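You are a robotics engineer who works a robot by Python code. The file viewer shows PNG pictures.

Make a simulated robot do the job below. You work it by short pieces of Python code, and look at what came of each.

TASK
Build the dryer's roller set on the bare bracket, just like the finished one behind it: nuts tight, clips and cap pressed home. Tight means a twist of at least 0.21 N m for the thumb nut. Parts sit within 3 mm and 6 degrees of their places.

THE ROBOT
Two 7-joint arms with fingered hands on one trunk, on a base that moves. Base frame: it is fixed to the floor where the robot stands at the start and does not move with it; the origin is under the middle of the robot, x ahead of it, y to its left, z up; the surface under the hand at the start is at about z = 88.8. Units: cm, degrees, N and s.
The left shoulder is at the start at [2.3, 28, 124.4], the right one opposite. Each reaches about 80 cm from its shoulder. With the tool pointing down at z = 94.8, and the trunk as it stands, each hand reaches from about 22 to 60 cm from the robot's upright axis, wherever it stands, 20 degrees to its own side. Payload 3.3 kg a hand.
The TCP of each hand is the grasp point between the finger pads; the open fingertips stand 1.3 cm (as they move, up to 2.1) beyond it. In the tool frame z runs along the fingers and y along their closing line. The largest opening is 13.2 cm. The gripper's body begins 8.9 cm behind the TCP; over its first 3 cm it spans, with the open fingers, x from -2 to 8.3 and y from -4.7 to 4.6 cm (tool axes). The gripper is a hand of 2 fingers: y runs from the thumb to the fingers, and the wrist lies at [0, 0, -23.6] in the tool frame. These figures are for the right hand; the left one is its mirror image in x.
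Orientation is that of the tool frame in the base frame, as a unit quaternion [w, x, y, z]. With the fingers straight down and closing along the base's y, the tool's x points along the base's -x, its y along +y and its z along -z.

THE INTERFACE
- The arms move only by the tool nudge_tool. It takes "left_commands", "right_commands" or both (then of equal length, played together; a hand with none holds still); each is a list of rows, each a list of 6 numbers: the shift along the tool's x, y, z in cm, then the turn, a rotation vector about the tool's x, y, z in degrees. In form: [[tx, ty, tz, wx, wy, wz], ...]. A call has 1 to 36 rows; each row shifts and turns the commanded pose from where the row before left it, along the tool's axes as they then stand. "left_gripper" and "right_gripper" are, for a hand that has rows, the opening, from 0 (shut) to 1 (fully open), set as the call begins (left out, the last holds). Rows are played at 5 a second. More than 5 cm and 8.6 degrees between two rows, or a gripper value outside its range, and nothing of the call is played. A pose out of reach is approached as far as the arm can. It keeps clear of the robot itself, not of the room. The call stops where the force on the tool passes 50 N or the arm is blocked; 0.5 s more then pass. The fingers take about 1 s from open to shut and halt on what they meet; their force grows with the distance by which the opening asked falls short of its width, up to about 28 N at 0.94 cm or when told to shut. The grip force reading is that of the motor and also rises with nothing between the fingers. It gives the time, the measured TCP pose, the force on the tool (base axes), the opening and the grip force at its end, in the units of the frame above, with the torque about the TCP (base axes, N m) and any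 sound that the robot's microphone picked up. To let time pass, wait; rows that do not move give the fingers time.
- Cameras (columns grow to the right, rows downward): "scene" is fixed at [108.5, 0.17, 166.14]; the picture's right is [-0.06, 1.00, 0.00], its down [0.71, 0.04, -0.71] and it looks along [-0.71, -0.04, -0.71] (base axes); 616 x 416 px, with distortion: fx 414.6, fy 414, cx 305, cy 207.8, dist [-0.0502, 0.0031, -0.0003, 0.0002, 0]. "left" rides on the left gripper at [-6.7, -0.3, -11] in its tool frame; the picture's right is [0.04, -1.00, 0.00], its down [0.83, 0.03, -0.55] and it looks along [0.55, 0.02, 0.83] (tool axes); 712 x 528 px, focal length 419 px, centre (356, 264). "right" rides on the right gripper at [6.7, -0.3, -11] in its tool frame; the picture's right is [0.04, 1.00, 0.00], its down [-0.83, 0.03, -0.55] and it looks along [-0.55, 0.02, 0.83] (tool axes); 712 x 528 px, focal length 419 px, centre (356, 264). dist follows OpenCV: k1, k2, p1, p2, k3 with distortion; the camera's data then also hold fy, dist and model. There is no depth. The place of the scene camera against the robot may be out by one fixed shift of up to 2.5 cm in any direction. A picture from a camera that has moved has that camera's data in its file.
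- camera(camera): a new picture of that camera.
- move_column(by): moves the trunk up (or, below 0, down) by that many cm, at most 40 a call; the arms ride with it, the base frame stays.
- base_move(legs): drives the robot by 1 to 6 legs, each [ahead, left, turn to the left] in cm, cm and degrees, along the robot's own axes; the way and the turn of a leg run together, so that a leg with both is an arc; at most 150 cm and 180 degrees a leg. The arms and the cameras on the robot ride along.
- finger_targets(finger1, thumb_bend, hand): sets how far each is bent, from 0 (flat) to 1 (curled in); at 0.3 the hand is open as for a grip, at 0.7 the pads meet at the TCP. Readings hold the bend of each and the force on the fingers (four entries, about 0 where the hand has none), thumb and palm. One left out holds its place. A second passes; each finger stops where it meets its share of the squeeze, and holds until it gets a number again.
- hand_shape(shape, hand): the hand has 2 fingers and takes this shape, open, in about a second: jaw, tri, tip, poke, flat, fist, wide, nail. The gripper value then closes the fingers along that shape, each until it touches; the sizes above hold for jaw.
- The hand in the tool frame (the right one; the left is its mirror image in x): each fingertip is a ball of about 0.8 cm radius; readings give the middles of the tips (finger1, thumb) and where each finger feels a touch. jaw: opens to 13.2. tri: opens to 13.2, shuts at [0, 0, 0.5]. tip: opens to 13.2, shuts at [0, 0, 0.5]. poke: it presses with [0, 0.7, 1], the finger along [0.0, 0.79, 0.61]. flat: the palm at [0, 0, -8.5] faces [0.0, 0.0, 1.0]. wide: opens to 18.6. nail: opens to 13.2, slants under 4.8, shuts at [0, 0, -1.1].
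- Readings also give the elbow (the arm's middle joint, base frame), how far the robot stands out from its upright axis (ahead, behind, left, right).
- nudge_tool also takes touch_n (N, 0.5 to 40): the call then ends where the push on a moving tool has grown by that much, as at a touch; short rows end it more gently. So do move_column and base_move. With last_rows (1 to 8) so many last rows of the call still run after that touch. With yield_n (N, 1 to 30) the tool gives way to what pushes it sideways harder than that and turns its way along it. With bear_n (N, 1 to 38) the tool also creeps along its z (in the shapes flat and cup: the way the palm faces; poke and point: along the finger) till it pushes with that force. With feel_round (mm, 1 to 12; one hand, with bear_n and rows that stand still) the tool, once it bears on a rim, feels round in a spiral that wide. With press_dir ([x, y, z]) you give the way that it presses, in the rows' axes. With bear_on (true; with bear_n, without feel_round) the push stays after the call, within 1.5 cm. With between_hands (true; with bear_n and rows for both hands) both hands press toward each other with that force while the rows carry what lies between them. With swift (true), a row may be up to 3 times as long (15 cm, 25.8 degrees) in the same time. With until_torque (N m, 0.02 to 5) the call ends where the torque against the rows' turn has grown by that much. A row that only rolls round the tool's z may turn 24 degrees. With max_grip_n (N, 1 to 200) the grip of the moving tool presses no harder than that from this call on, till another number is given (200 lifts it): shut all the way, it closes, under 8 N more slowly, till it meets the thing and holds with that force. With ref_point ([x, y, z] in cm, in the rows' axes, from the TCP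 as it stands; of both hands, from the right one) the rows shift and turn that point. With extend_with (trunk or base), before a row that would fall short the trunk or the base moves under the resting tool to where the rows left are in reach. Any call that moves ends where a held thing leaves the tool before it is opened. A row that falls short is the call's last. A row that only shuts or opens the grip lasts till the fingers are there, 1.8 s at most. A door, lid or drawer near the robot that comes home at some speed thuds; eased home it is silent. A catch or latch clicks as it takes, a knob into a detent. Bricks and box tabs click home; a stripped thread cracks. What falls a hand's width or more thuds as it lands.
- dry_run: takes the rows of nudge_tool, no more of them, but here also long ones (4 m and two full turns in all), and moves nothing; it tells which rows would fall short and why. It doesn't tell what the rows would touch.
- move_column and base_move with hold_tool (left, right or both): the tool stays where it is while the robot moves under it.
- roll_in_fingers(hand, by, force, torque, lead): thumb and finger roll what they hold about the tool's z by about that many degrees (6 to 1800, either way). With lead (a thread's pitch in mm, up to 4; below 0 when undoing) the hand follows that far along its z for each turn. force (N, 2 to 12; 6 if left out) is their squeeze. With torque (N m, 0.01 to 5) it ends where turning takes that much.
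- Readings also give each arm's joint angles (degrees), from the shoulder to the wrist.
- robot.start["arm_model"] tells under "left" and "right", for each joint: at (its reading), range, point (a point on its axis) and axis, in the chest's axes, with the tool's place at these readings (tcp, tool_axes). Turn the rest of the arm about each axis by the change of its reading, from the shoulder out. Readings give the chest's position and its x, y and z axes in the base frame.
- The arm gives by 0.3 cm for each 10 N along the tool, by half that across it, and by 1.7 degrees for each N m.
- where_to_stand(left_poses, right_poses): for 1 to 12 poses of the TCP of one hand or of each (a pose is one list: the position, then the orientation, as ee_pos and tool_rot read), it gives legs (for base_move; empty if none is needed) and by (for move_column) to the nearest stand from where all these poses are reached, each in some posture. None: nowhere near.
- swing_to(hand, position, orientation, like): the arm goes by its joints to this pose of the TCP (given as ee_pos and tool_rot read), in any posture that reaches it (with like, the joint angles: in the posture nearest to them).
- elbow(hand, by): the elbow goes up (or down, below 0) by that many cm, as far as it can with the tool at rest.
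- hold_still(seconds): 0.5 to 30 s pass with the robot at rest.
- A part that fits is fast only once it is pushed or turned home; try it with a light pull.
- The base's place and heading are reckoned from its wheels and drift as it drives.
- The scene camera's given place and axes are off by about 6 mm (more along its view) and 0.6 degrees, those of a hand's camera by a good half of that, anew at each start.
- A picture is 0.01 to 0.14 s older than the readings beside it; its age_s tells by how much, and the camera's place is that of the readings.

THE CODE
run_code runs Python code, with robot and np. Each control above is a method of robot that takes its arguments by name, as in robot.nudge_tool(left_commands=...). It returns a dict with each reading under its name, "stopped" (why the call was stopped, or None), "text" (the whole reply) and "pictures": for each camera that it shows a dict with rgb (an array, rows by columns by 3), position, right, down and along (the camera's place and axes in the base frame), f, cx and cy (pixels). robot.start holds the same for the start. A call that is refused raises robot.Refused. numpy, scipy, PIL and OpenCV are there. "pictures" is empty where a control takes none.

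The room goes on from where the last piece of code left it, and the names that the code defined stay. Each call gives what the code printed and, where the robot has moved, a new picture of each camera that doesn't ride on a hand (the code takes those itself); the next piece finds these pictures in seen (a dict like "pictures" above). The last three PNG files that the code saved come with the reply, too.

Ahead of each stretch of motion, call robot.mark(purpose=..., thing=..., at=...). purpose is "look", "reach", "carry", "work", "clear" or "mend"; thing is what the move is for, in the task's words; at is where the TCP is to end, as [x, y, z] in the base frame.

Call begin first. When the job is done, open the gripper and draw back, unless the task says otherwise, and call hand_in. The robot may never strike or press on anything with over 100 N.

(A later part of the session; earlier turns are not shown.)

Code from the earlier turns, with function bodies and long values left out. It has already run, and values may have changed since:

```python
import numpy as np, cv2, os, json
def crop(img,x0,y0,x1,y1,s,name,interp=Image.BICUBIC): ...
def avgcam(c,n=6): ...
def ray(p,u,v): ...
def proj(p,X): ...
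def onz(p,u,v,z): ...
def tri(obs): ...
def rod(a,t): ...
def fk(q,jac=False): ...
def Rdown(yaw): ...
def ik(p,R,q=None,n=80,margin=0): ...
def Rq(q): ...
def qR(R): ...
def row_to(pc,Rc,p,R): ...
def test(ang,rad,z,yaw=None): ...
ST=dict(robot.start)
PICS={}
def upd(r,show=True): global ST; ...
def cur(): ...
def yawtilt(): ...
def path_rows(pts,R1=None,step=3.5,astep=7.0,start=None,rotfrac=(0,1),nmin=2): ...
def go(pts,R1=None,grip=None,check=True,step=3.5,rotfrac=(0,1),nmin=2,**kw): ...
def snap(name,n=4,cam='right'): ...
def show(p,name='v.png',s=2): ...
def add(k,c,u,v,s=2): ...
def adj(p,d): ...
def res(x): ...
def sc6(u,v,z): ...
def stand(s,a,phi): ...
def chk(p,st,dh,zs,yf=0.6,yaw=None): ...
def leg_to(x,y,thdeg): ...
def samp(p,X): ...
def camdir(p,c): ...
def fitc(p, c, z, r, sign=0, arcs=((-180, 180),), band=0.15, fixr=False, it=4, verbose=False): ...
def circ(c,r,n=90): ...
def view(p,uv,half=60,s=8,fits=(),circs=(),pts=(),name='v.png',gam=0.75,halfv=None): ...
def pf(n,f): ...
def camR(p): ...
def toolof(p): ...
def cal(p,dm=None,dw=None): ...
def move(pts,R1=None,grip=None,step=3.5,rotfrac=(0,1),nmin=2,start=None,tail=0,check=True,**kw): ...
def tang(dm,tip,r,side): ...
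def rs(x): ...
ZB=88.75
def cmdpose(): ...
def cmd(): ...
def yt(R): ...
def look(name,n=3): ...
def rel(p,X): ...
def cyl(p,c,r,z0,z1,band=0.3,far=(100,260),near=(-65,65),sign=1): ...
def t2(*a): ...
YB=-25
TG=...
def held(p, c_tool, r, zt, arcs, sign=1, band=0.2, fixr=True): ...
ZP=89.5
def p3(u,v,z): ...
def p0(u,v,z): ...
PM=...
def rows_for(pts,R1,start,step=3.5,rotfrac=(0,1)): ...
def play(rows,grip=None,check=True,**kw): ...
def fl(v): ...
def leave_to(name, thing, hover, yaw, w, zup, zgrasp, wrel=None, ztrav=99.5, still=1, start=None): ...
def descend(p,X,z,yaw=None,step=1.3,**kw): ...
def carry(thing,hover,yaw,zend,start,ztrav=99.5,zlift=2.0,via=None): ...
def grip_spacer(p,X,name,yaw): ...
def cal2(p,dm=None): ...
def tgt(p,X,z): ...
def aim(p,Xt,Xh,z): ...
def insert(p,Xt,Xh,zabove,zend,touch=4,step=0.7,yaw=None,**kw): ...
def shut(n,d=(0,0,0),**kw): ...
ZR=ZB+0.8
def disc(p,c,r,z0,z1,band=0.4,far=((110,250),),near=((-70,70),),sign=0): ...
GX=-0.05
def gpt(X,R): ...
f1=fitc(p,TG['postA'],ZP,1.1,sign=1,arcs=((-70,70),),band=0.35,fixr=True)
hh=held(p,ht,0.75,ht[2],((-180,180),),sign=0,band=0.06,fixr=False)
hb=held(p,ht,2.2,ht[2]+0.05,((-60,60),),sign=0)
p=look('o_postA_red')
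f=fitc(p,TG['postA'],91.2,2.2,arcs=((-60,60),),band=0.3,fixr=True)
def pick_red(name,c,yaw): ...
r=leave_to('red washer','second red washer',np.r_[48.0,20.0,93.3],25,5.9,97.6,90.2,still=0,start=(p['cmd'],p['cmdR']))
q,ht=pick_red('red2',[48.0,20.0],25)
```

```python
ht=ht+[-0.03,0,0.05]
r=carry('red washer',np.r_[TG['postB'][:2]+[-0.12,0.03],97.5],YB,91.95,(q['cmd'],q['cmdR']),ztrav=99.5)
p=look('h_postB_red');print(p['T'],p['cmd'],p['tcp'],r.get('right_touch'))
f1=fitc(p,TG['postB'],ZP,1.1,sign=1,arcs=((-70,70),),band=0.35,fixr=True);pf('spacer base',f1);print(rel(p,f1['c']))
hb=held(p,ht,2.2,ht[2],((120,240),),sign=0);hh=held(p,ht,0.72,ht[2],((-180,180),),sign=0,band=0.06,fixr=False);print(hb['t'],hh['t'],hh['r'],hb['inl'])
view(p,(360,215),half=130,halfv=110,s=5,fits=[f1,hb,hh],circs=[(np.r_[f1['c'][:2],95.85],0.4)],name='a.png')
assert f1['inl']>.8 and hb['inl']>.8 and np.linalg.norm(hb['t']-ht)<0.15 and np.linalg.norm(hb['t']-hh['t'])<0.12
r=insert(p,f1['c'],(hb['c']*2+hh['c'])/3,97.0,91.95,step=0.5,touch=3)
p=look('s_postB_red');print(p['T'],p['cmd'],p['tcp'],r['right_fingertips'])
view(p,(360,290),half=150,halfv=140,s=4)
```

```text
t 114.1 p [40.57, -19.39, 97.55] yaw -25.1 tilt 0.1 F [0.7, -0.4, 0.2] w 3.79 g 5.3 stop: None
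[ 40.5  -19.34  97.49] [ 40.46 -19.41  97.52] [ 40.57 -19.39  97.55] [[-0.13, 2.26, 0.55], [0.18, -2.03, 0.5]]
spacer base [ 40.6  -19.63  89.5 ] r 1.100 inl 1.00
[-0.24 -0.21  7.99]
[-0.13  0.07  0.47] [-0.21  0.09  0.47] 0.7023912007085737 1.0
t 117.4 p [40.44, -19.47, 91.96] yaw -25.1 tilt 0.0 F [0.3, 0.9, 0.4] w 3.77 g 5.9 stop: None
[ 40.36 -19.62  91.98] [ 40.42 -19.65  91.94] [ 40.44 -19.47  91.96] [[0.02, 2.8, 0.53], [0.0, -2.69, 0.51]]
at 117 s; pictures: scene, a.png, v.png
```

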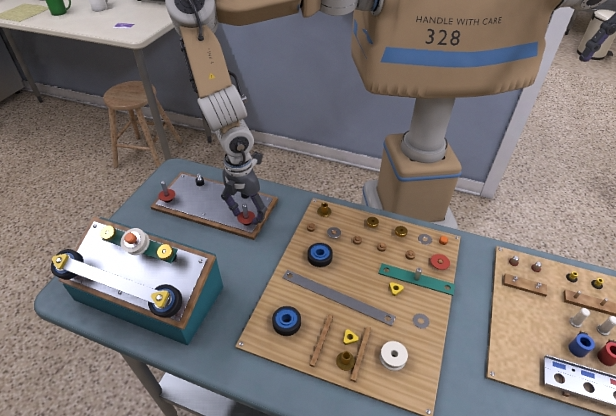

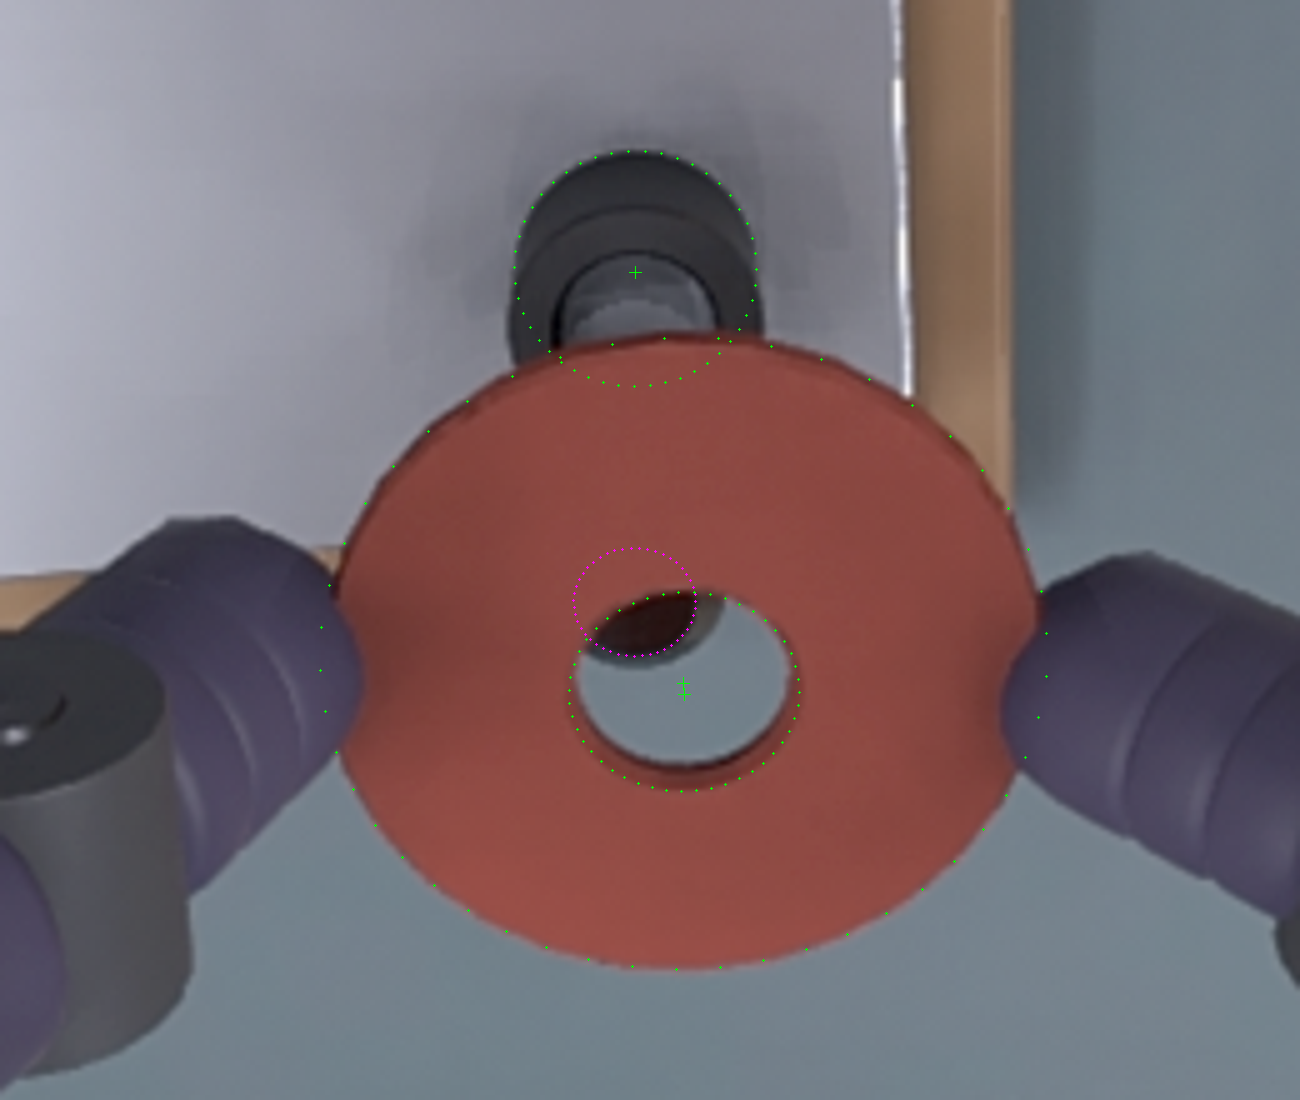

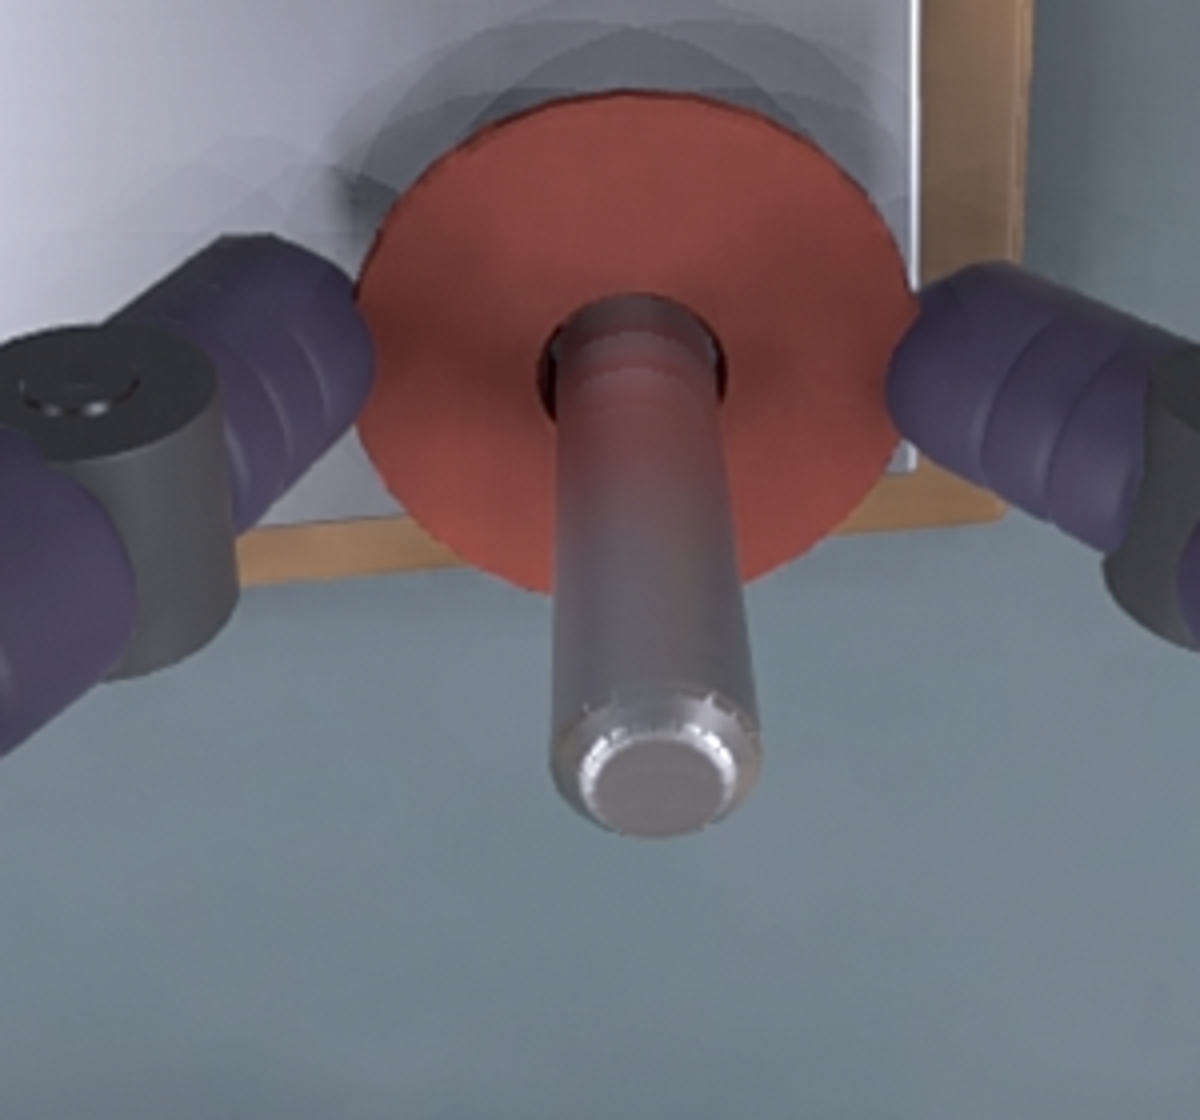

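```python
pA=cal2(PICS['h_sp1'])
ff=fitc(pA,onz(pA,218,68,ZB+.2),ZB+.2,1.7,band=0.3,arcs=((-110,110),));pf('flange',ff)
for h_ in (2.3,2.5,2.7):
    ft=fitc(pA,onz(pA,196,86,ZB+h_),ZB+h_,0.85,band=0.12,arcs=((120,240),));pf('top %.1f'%h_,ft)
r=leave_to('red washer','brass bushing',np.r_[ff['c'][:2],94.0],5,3.6,97.6,90.7,wrel=5.9,start=(p['cmd'],p['cmdR']))
print(r['right_joint angles'])
p=look('h_bush1');print(p['T'],p['cmd'])
ff=fitc(p,ff['c'],ZB+.05,ff['r'],band=0.4,arcs=((-100,100),));pf('flange',ff)
ft=fitc(p,ff['c'],ZB+2.5,0.85,band=0.2,arcs=((110,250),));pf('top',ft)
view(p,(358,205),half=140,halfv=90,s=5,fits=[ff,ft])
```

```text
flange [34.99 -0.46 88.95] r 1.771 inl 0.64
top 2.3 [35.08 -0.58 91.05] r 0.945 inl 0.87
top 2.5 [35.02 -0.5  91.25] r 0.953 inl 0.87
top 2.7 [34.96 -0.43 91.45] r 0.941 inl 0.87
t 119.6 p [40.33, -19.66, 97.6] yaw -25.1 tilt 0.0 F [0.5, 1.0, -0.1] w 5.85 g 0.1 stop: None
t 122.1 p [35.16, -0.49, 93.98] yaw 4.8 tilt 0.3 F [-0.5, -0.1, -0.2] w 3.74 g 0.0 stop: None
[71.2, 56.4, -112.4, 135.6, -68.8, -34.1, 80.0]
[35.1  -0.54 93.96] [35.   -0.5  93.97]
flange [34.93 -0.55 88.8 ] r 1.785 inl 0.74
top [34.81 -0.68 91.25] r 0.965 inl 0.63
at 122 s; pictures: scene, v.png
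```

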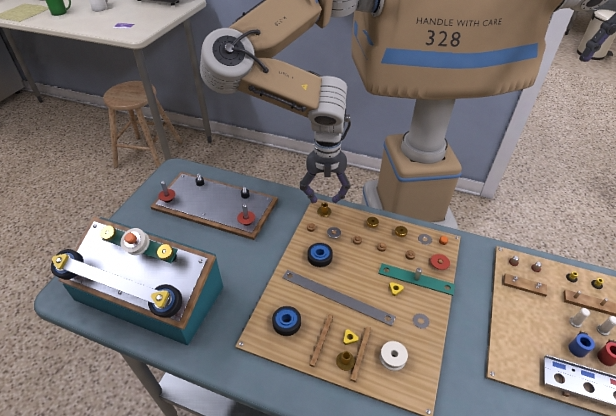

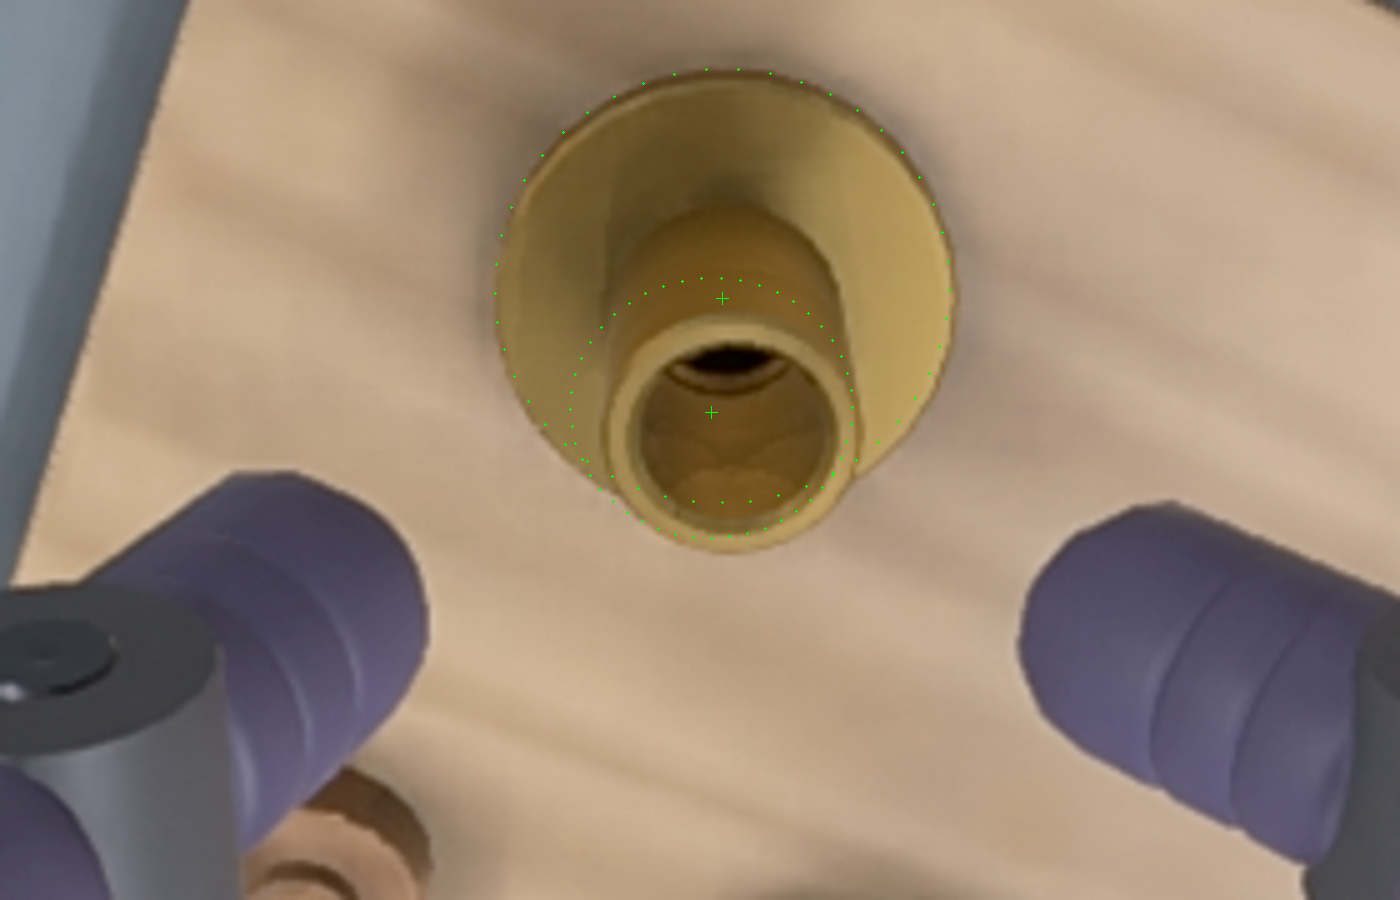

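```python
ff=fitc(p,ff['c'],ZB+.05,1.8,band=0.08,arcs=((-90,90),),fixr=True,sign=1);pf('flange',ff)
for h_ in (2.5,2.7,2.9): print(h_,onz(p,364.1,201.9,ZB+h_))
tg=descend(p,gpt(ff['c'],Rdown(5)),90.75,5)
p=look('g_bush1');f=fitc(p,ff['c'],ZB+.05,1.8,band=0.25,arcs=((-70,70),),fixr=True,sign=1);pf('flange',f);print(rel(p,f['c']),p['T'])
view(p,(360,235),half=140,halfv=90,s=5,fits=[f],circs=[(f['c']+[0,0,2.65],0.9)])
```

```text
flange [34.93 -0.53 88.8 ] r 1.800 inl 0.91
2.5 [34.97 -0.51 91.25]
2.7 [34.88 -0.52 91.45]
2.9 [34.78 -0.54 91.65]
t 123.2 p [34.99, -0.64, 90.88] yaw 4.8 tilt 0.3 F [0.0, -0.5, 0.6] w 3.74 g 0.1 stop: None
flange [34.98 -0.46 88.8 ] r 1.800 inl 0.83
[0.   0.09 1.92] [35.   -0.55 90.72]
at 123 s; pictures: scene, v.png
```

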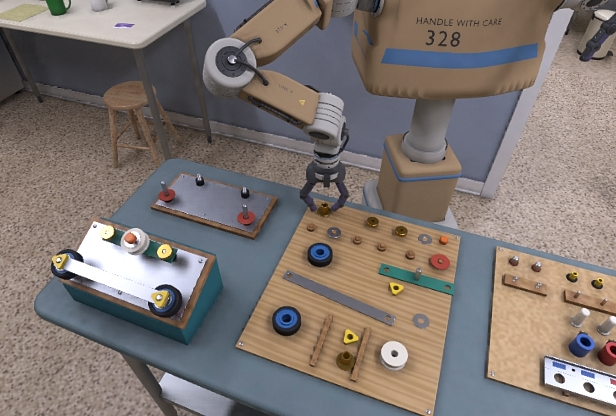

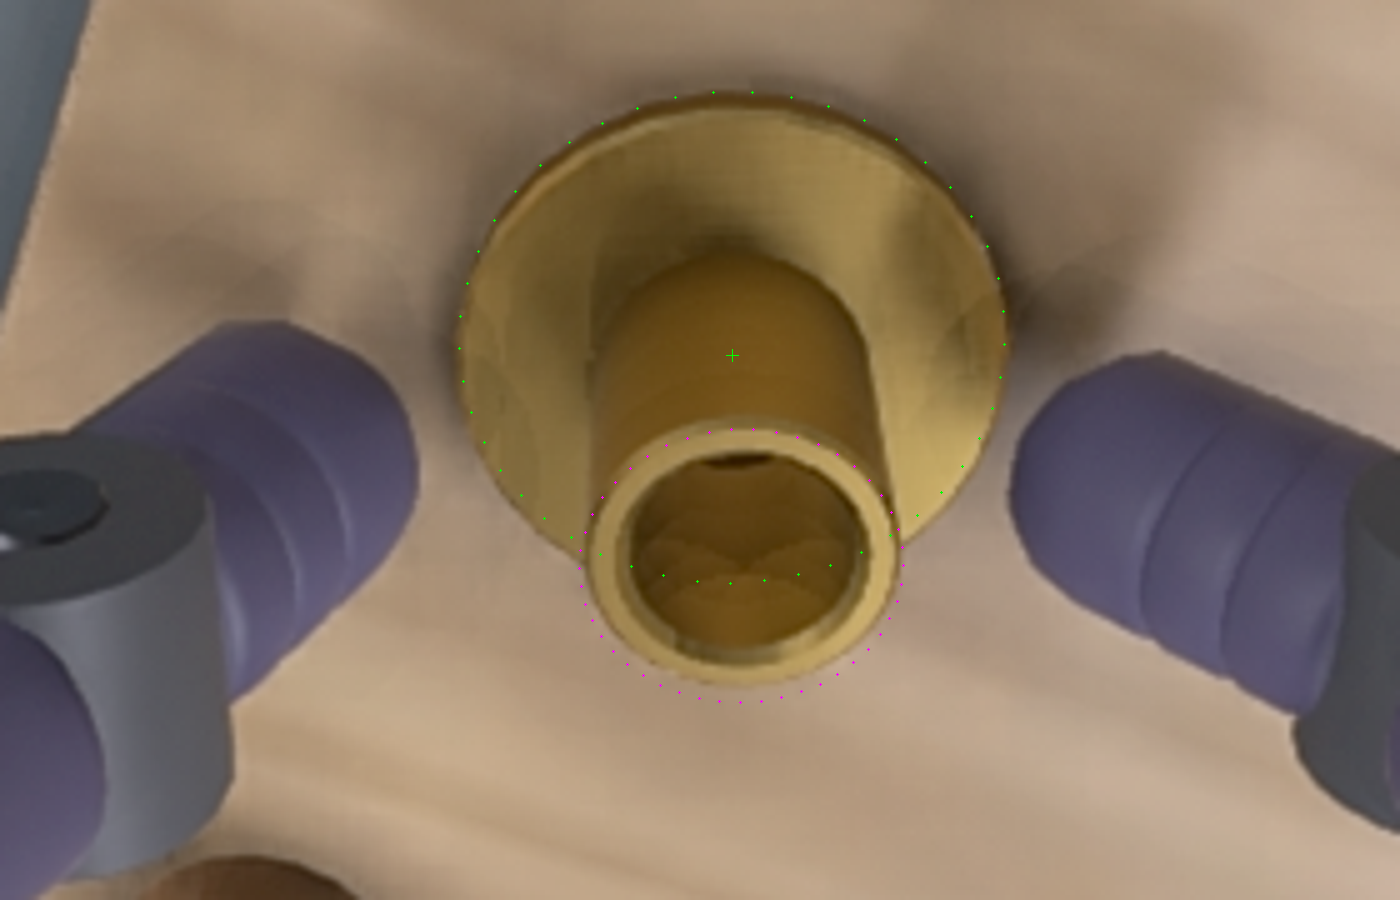

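```python
shut(10);q=look('c_bush1')
f=fitc(q,f['c'],ZB+.05,1.8,band=0.25,arcs=((-70,70),),fixr=True,sign=1);ht=rel(q,f['c']);print(ht,f['inl'])
assert 1.1<ST['right_width']<1.9
r=carry('brass bushing',np.r_[TG['postA'][:2],98.7],YB,93.35,(q['cmd'],q['cmdR']),via=[q['cmd']+[0,0,2],q['cmd']+[0.5,-4,7],[35.5,-17,100.5],[34.2,-38,100.2]])
p=look('h_postA_bush');print(p['T'],p['cmd'],p['tcp'],r.get('right_touch'))
f1=fitc(p,TG['postA'],91.2,2.2,arcs=((-80,80),),band=0.35,fixr=True);pf('red',f1);print(rel(p,f1['c']))
hb=held(p,ht,1.8,ht[2],((-70,70),),sign=0,band=0.15);hh=held(p,ht,0.88,ht[2]-2.5,((110,250),),sign=0,band=0.1);print(hb['t'],hh['t'],hb['inl'],hh['inl'])
view(p,(360,205),half=130,halfv=110,s=5,fits=[f1,hb,hh],circs=[(np.r_[f1['c'][:2],91.3],0.6)])
```

```text
t 124.9 p [34.99, -0.61, 90.85] yaw 4.8 tilt 0.2 F [-0.2, -0.4, 0.3] w 1.55 g 9.9 stop: None
[[0.0, 1.39, 0.44], [-0.01, -1.62, 0.41]] [[0.03, 0.87, 0.48], [-0.08, -0.9, 0.41]]
[-0.02 -0.01  1.9 ] 0.8857142857142857
t 128.6 p [33.81, -41.63, 98.72] yaw -24.7 tilt 0.2 F [0.1, -0.1, -0.6] w 1.54 g 9.8 stop: None
[ 33.81 -41.58  98.79] [ 33.85 -41.58  98.71] [ 33.81 -41.63  98.72] [[0.01, 0.88, 0.32], [-0.02, -0.98, 0.3]]
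red [ 33.91 -41.57  91.2 ] r 2.200 inl 0.82
[-0.11  0.02  7.59]
[-0.06 -0.02  1.9 ] [-0.03  0.   -0.6 ] 0.7714285714285715 1.0
at 129 s; pictures: scene, v.png
```

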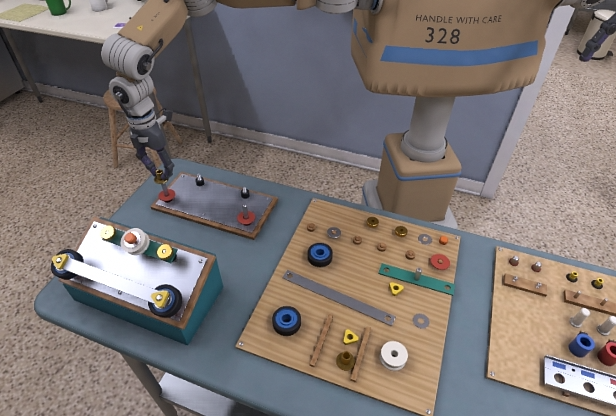

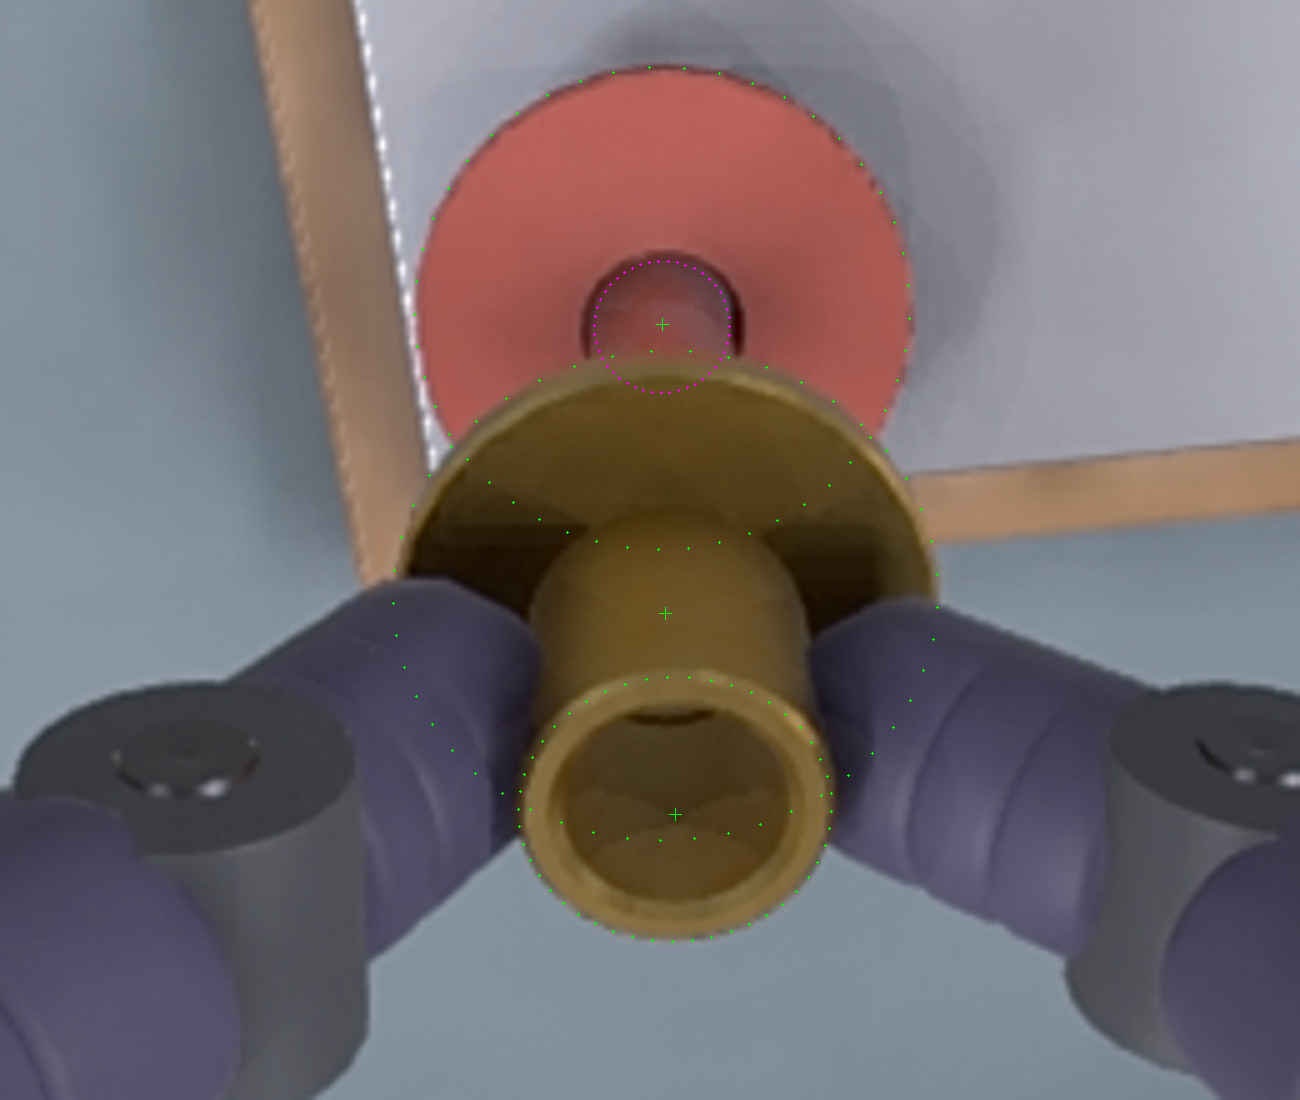

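```python
r=insert(p,f1['c']+p['TR']@np.array([0.05,0,0]),(hb['c']+hh['c'])/2,98.3,93.1,step=0.5,touch=4)
p=look('s_postA_bush');print(p['T'],p['cmd'],p['tcp'],r['right_fingertips'])
view(p,(360,260),half=150,halfv=140,s=3,name='a.png')
assert p['T'][2]<93.5
pB=cal2(PICS['m1'])
for z in (90.8,91.0):
    f=fitc(pB,onz(pB,176,40,z),z,1.35,band=0.2,arcs=((100,260),));pf('hub',f)
    f=fitc(pB,f['c'],z,2.8,band=0.3,arcs=((120,240),));pf('outer',f)
r=leave_to('brass bushing','roller',np.r_[PM['roll1'][:2],94.0],5,7.2,97.6,90.4,wrel=3.6,start=(p['cmd'],p['cmdR']))
p=look('h_roll1');print(p['T'],p['cmd'],r['right_fingertips'])
ft=fitc(p,PM['roll1'],ZB+2.0,2.8,band=0.4,arcs=((110,250),),sign=1);pf('top',ft)
fb=fitc(p,ft['c'],ZB+.25,ft['r'],band=0.3,arcs=((-70,70),),sign=1,fixr=True);pf('bot',fb)
view(p,(358,205),half=170,halfv=120,s=4,fits=[fb,ft])
```

```text
t 131.7 p [33.91, -41.54, 93.43] yaw -24.7 tilt 0.1 F [-0.4, 1.2, 0.3] w 1.54 g 10.0 stop: stopped in row 12 (right hand): the force on the tool changed by as much as was asked; the commanded pose now lies on the row's line, as far along as the tool got
[ 33.88 -41.6   93.46] [ 33.8  -41.59  93.4 ] [ 33.91 -41.54  93.43] [[-0.02, 1.43, 0.55], [-0.03, -1.4, 0.42]]
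hub [49.9  -1.09 90.8 ] r 1.417 inl 0.93
outer [49.85 -1.01 90.8 ] r 2.898 inl 0.87
hub [49.87 -1.02 91.  ] r 1.393 inl 0.90
outer [49.82 -0.94 91.  ] r 2.852 inl 0.87
t 134.3 p [33.84, -41.6, 97.54] yaw -24.7 tilt 0.1 F [0.2, 0.0, -0.2] w 3.74 g 0.1 stop: None
t 138.0 p [49.83, -1.18, 93.95] yaw 4.9 tilt 0.1 F [0.2, 0.3, -0.4] w 7.1 g 0.1 stop: None
[49.82 -1.09 93.93] [49.81 -1.09 94.01] [[0.04, 4.38, 0.56], [-0.06, -4.48, 0.44]]
top [49.82 -0.99 90.75] r 2.881 inl 1.00
bot [49.78 -0.99 89.  ] r 2.881 inl 1.00
at 138 s; pictures: scene, a.png, v.png
```

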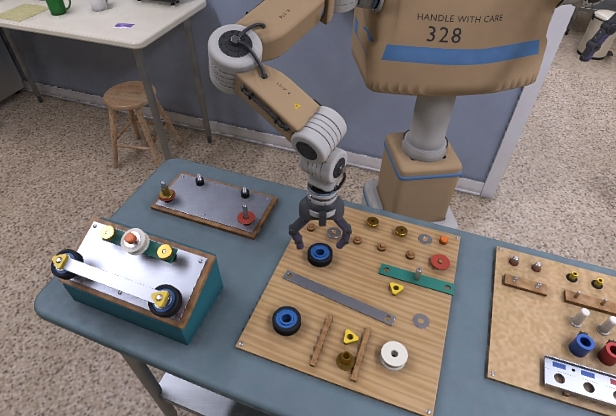

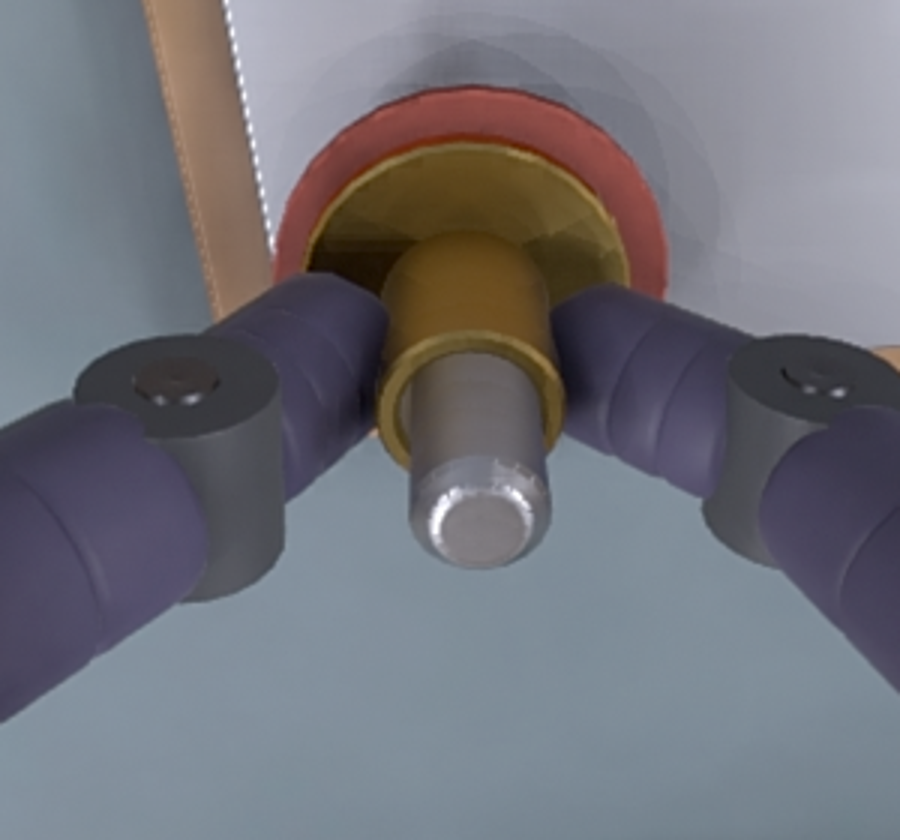

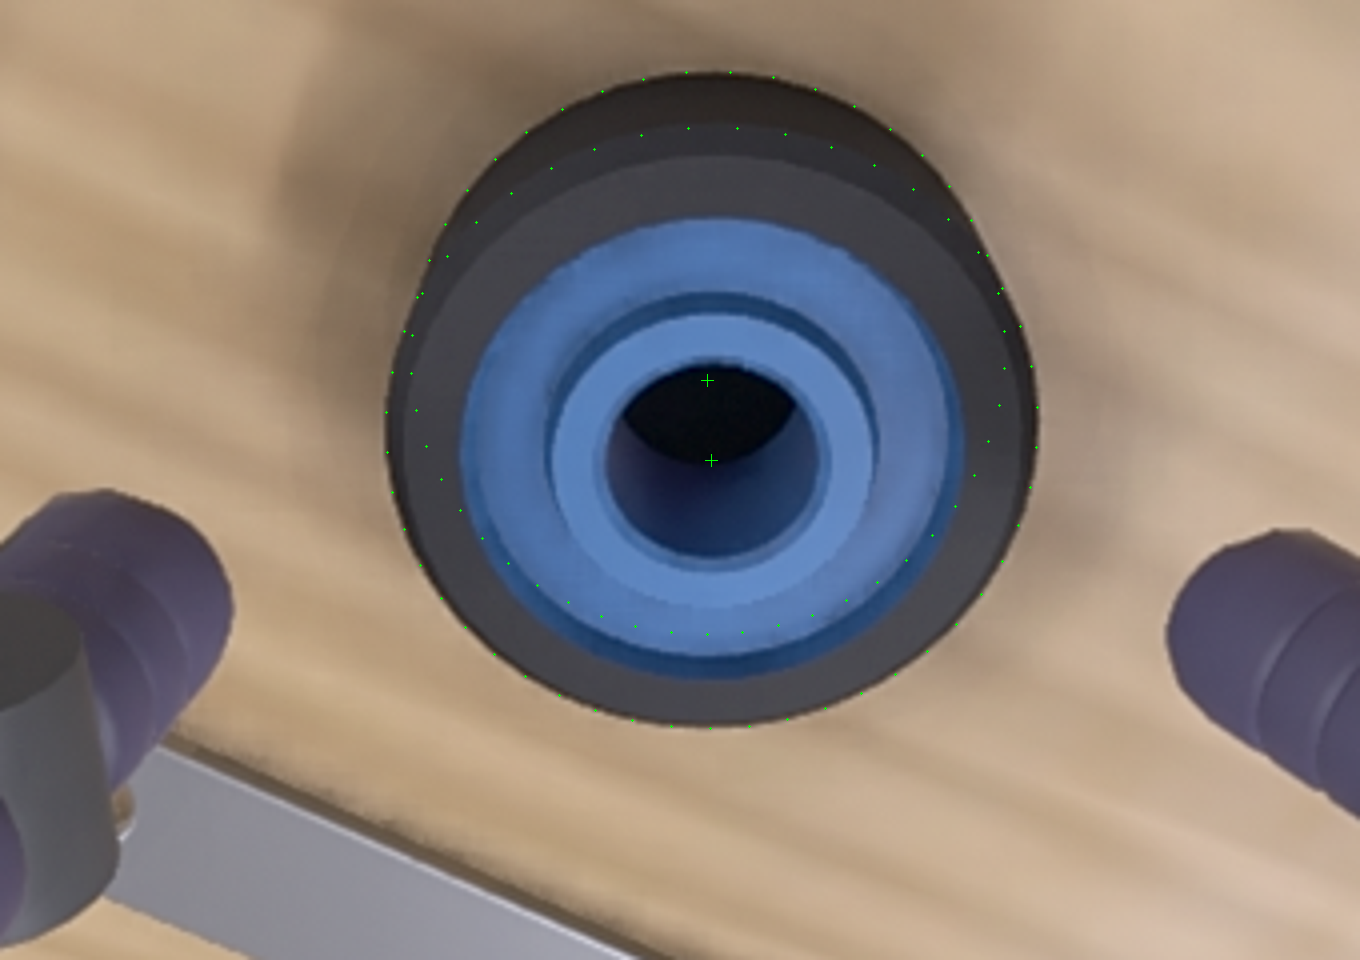

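```python
def pick_roller(p,c,name,yaw,R=None):
    tg=descend(p,gpt(c,Rdown(yaw)),90.45,yaw)
    p=look('g_'+name);f=fitc(p,c,ZB+.25,2.89,band=0.25,arcs=((-60,60),),fixr=True,sign=1);print(rel(p,f['c']),p['T'],f['inl'])
    assert abs(rel(p,f['c'])[0]-GX)<0.3
    shut(12);q=look('c_'+name);f=fitc(q,f['c'],ZB+.25,2.89,band=0.25,arcs=((-60,60),),fixr=True,sign=1);f2=fitc(q,f['c'],ZB+2.0,2.89,band=0.2,arcs=((130,230),),fixr=True,sign=1);print(rel(q,f['c']),rel(q,f2['c']))
    assert 5.1<ST['right_width']<5.9
    return q,rel(q,f['c'])
q,ht=pick_roller(p,(ft['c']+fb['c'])/2,'roll1',5)
r=carry('roller',np.r_[TG['postA'][:2],98.4],YB,93.4,(q['cmd'],q['cmdR']),via=[q['cmd']+[0,0,2],q['cmd']+[-2.5,-3,7.5],[41,-17,101],[34.8,-38.5,100.2]])
p=look('h_postA_roll');print(p['T'],p['cmd'],p['tcp'],r.get('right_touch'))
f1=fitc(p,TG['postA'],91.2,2.2,arcs=((-40,40),),band=0.35,fixr=True);pf('red',f1);print(rel(p,f1['c']))
hb=held(p,ht,2.89,ht[2],((-70,70),),sign=1,band=0.15);hh=held(p,ht,2.89,ht[2]-1.75,((130,230),),sign=1,band=0.15);print(hb['t'],hh['t'],hb['inl'],hh['inl'])
view(p,(360,215),half=150,halfv=130,s=4,fits=[f1,hb,hh],circs=[(np.r_[f1['c'][:2],95.85],0.4)])
```

```text
t 139.2 p [49.72, -1.08, 90.34] yaw 4.9 tilt 0.1 F [0.4, 0.6, -0.2] w 7.1 g 0.1 stop: None
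[-0.09  0.01  1.37] [49.73 -1.05 90.37] 1.0
t 140.6 p [49.72, -1.08, 90.35] yaw 4.8 tilt 0.0 F [-0.1, 0.4, 0.0] w 5.2 g 12.5 stop: None
[[-0.02, 3.37, 0.47], [-0.01, -3.38, 0.4]] [[-0.02, 2.89, 0.5], [-0.08, -2.91, 0.46]]
[-0.08  0.    1.36] [-0.07  0.   -0.39]
t 145.4 p [33.97, -41.51, 98.41] yaw -25.0 tilt 0.2 F [-0.3, -1.3, -0.5] w 5.17 g 11.7 stop: None
[ 33.95 -41.62  98.43] [ 33.9  -41.57  98.43] [ 33.97 -41.51  98.41] [[0.07, 2.92, 0.48], [-0.06, -2.86, 0.43]]
red [ 33.95 -41.63  91.2 ] r 2.200 inl 0.85
[-0.01  0.    7.23]
[-0.09  0.03  1.36] [-0.07  0.02 -0.39] 1.0 1.0
at 145 s; pictures: scene, v.png
```

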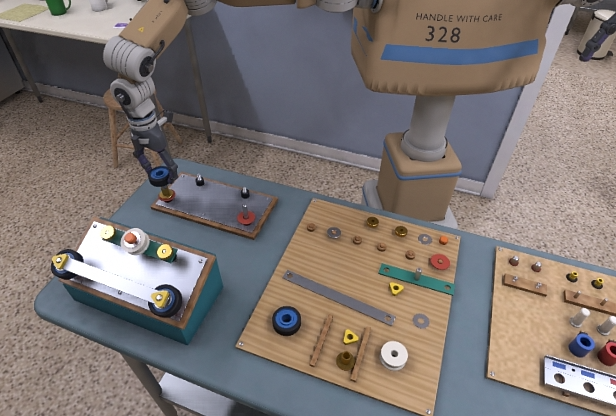

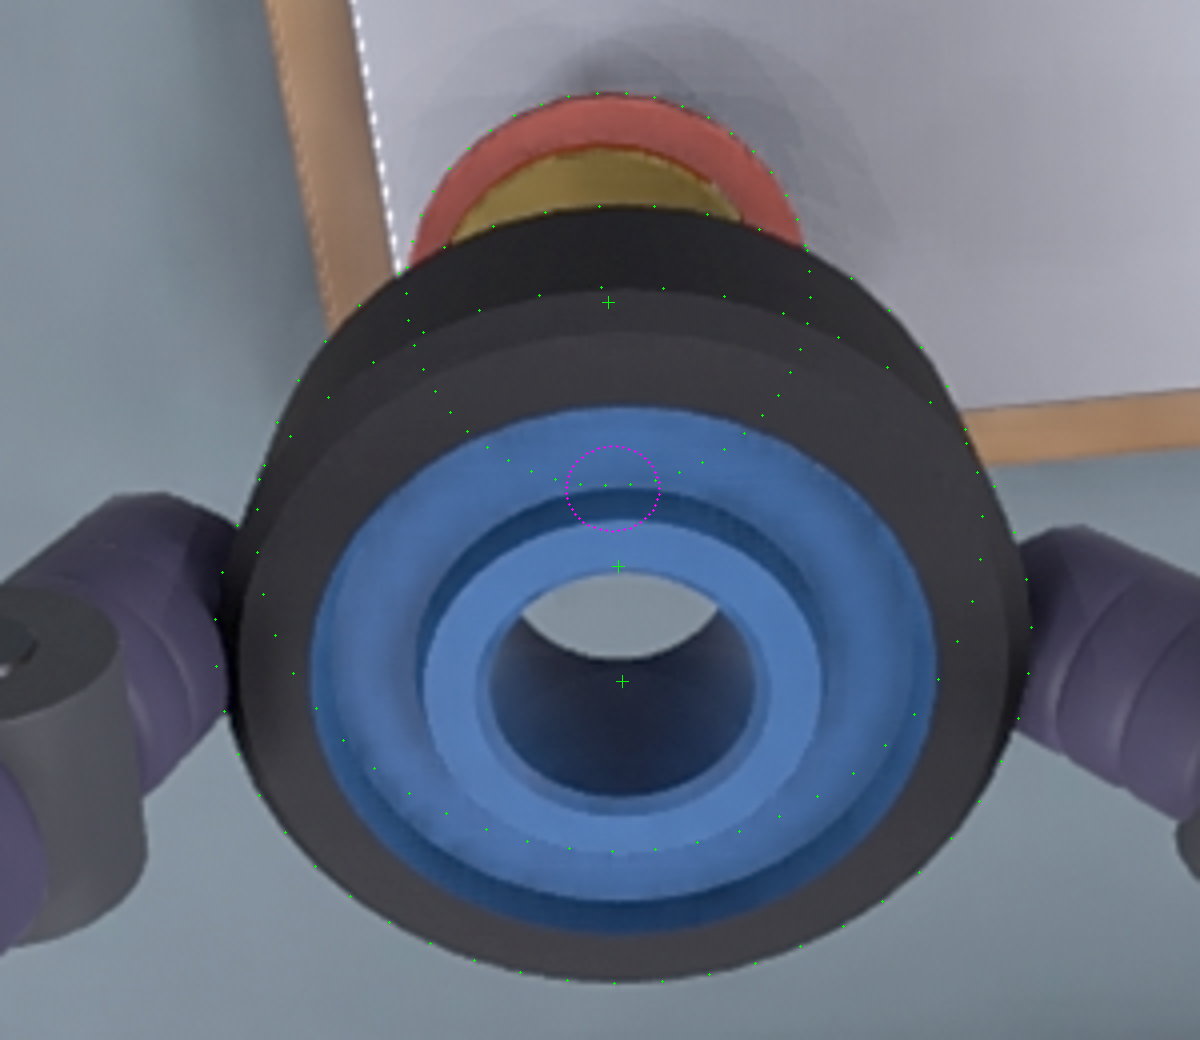

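```python
f2=fitc(p,f1['c'],91.55,1.8,arcs=((-38,38),),band=0.12,fixr=True);pf('flange',f2);print(rel(p,f2['c']))
r=insert(p,(f1['c']+f2['c'])/2,(hb['c']+hh['c'])/2,98.0,93.1,step=0.45,touch=5)
p=look('s_postA_roll');print(p['T'],p['cmd'],p['tcp'],r['right_fingertips'])
view(p,(360,260),half=170,halfv=140,s=4)
```

```text
flange [ 33.98 -41.62  91.55] r 1.800 inl 0.63
[-0.04  0.02  6.88]
t 148.5 p [33.88, -41.65, 93.39] yaw -25.0 tilt 0.2 F [-1.0, 0.8, 1.2] w 5.17 g 11.9 stop: stopped in row 12 (right hand): the force on the tool changed by as much as was asked; the commanded pose now lies on the row's line, as far along as the tool got
[ 33.87 -41.57  93.51] [ 33.85 -41.58  93.43] [ 33.88 -41.65  93.39] [[-0.02, 3.37, 0.47], [-0.01, -3.39, 0.45]]
at 148 s; pictures: scene, v.png
```

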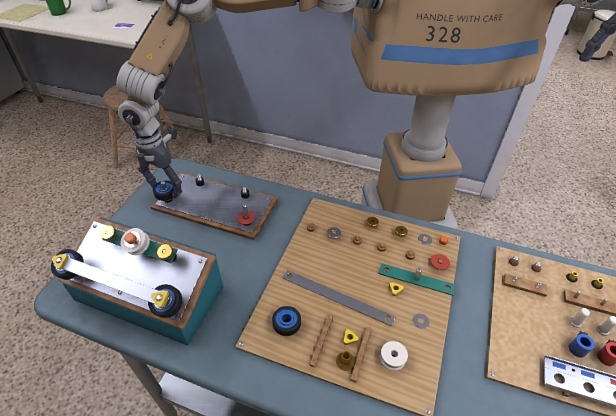

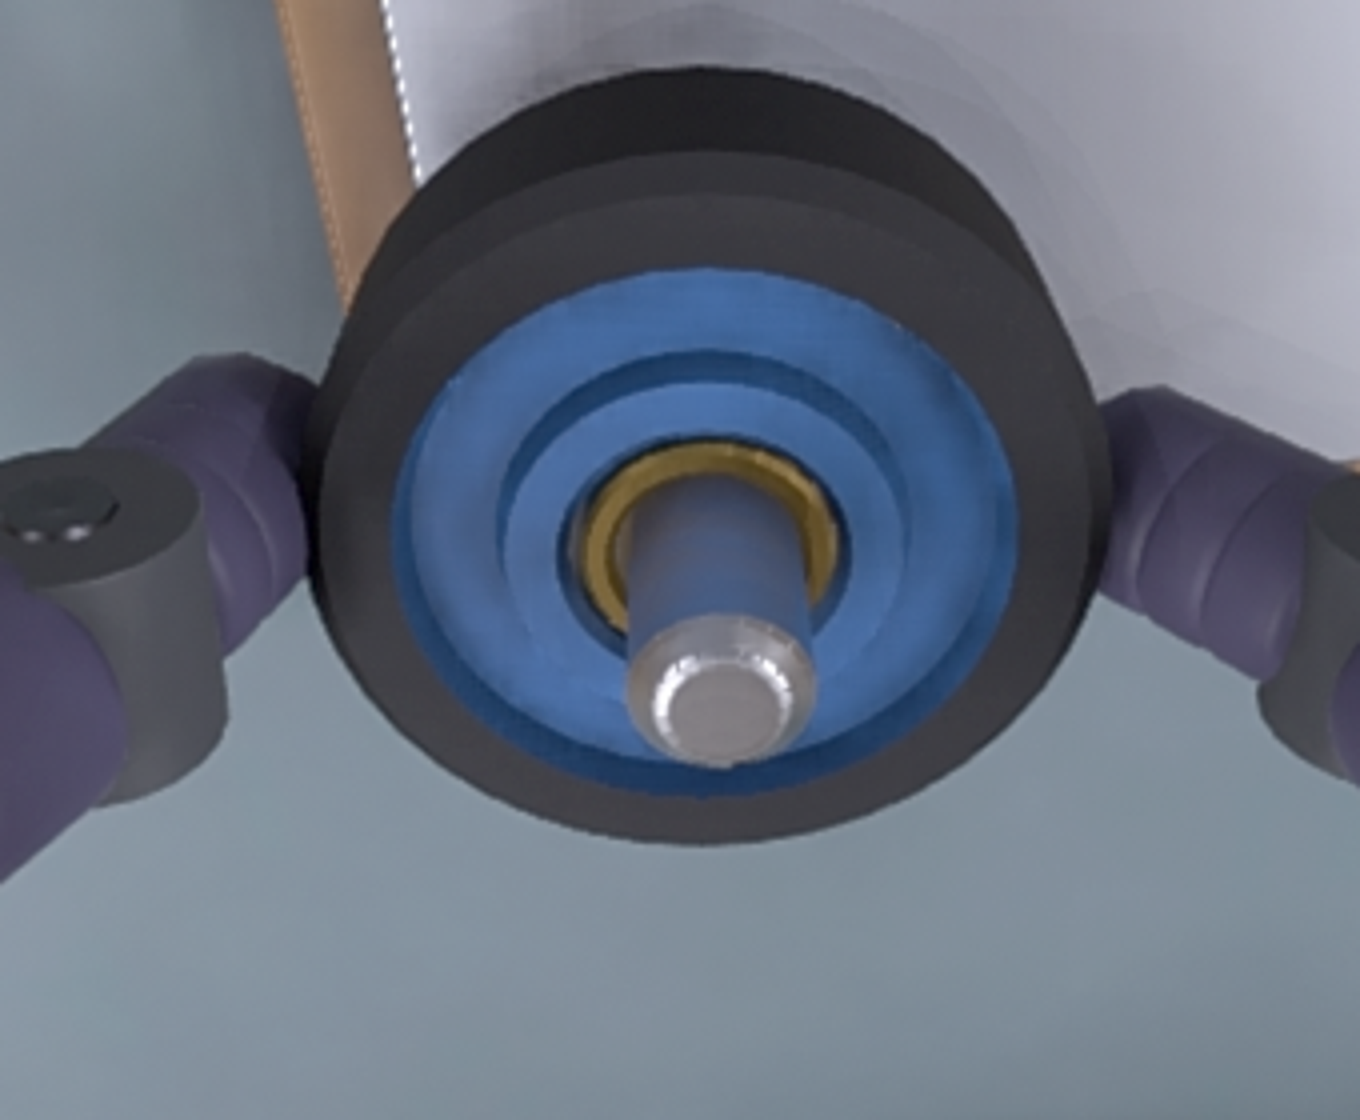

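```python
pA=cal2(PICS['h_red2']);f=fitc(pA,onz(pA,543,105,ZB+.2),ZB+.2,1.6,band=0.25,arcs=((100,260),),sign=-1);pf('w2',f);PM['w2']=f['c'];f=fitc(pA,f['c'],ZB+.2,.68,band=0.1,arcs=((-80,80),),sign=1);pf('w2 in',f)
pA=cal2(PICS['h_sp3']);f=fitc(pA,onz(pA,523,386,ZB+.2),ZB+.2,1.6,band=0.25,arcs=((-100,100),),sign=-1);pf('w3',f);f=fitc(pA,f['c'],ZB+.2,.68,band=0.1,arcs=((-80,80),),sign=1);pf('w3 in',f)
r=leave_to('roller','steel washer',np.r_[PM['w1'][:2]+[0.05,0.1],93.3],10,4.5,97.6,90.2,wrel=7.1,start=(p['cmd'],p['cmdR']))
p=look('h_w1');print(p['T'],p['cmd'],r['right_fingertips'])
f,fb=disc(p,PM['w1'],1.6,ZR,ZR+0.2)
view(p,(358,205),half=140,halfv=90,s=5,fits=[f,fb])
```

```text
w2 [42.66 24.16 88.95] r 1.648 inl 1.00
w2 in [42.66 24.16 88.95] r 0.703 inl 1.00
w3 [64.8  20.28 88.95] r 1.639 inl 0.78
w3 in [64.85 20.32 88.95] r 0.707 inl 1.00
t 150.3 p [33.91, -41.53, 97.55] yaw -25.0 tilt 0.3 F [0.1, -0.6, 0.3] w 7.05 g 0.1 stop: None
t 154.6 p [42.56, 2.08, 93.28] yaw 10.1 tilt 0.1 F [-0.1, -0.2, 0.9] w 4.57 g 0.1 stop: None
[42.57  2.18 93.31] [42.7   2.03 93.27] [[0.04, 2.98, 0.47], [0.07, -3.06, 0.48]]
top [42.56  2.13 89.75] r 1.634 inl 1.00
bot [42.51  2.08 89.55] r 1.600 inl 0.77
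at 155 s; pictures: scene, v.png
```

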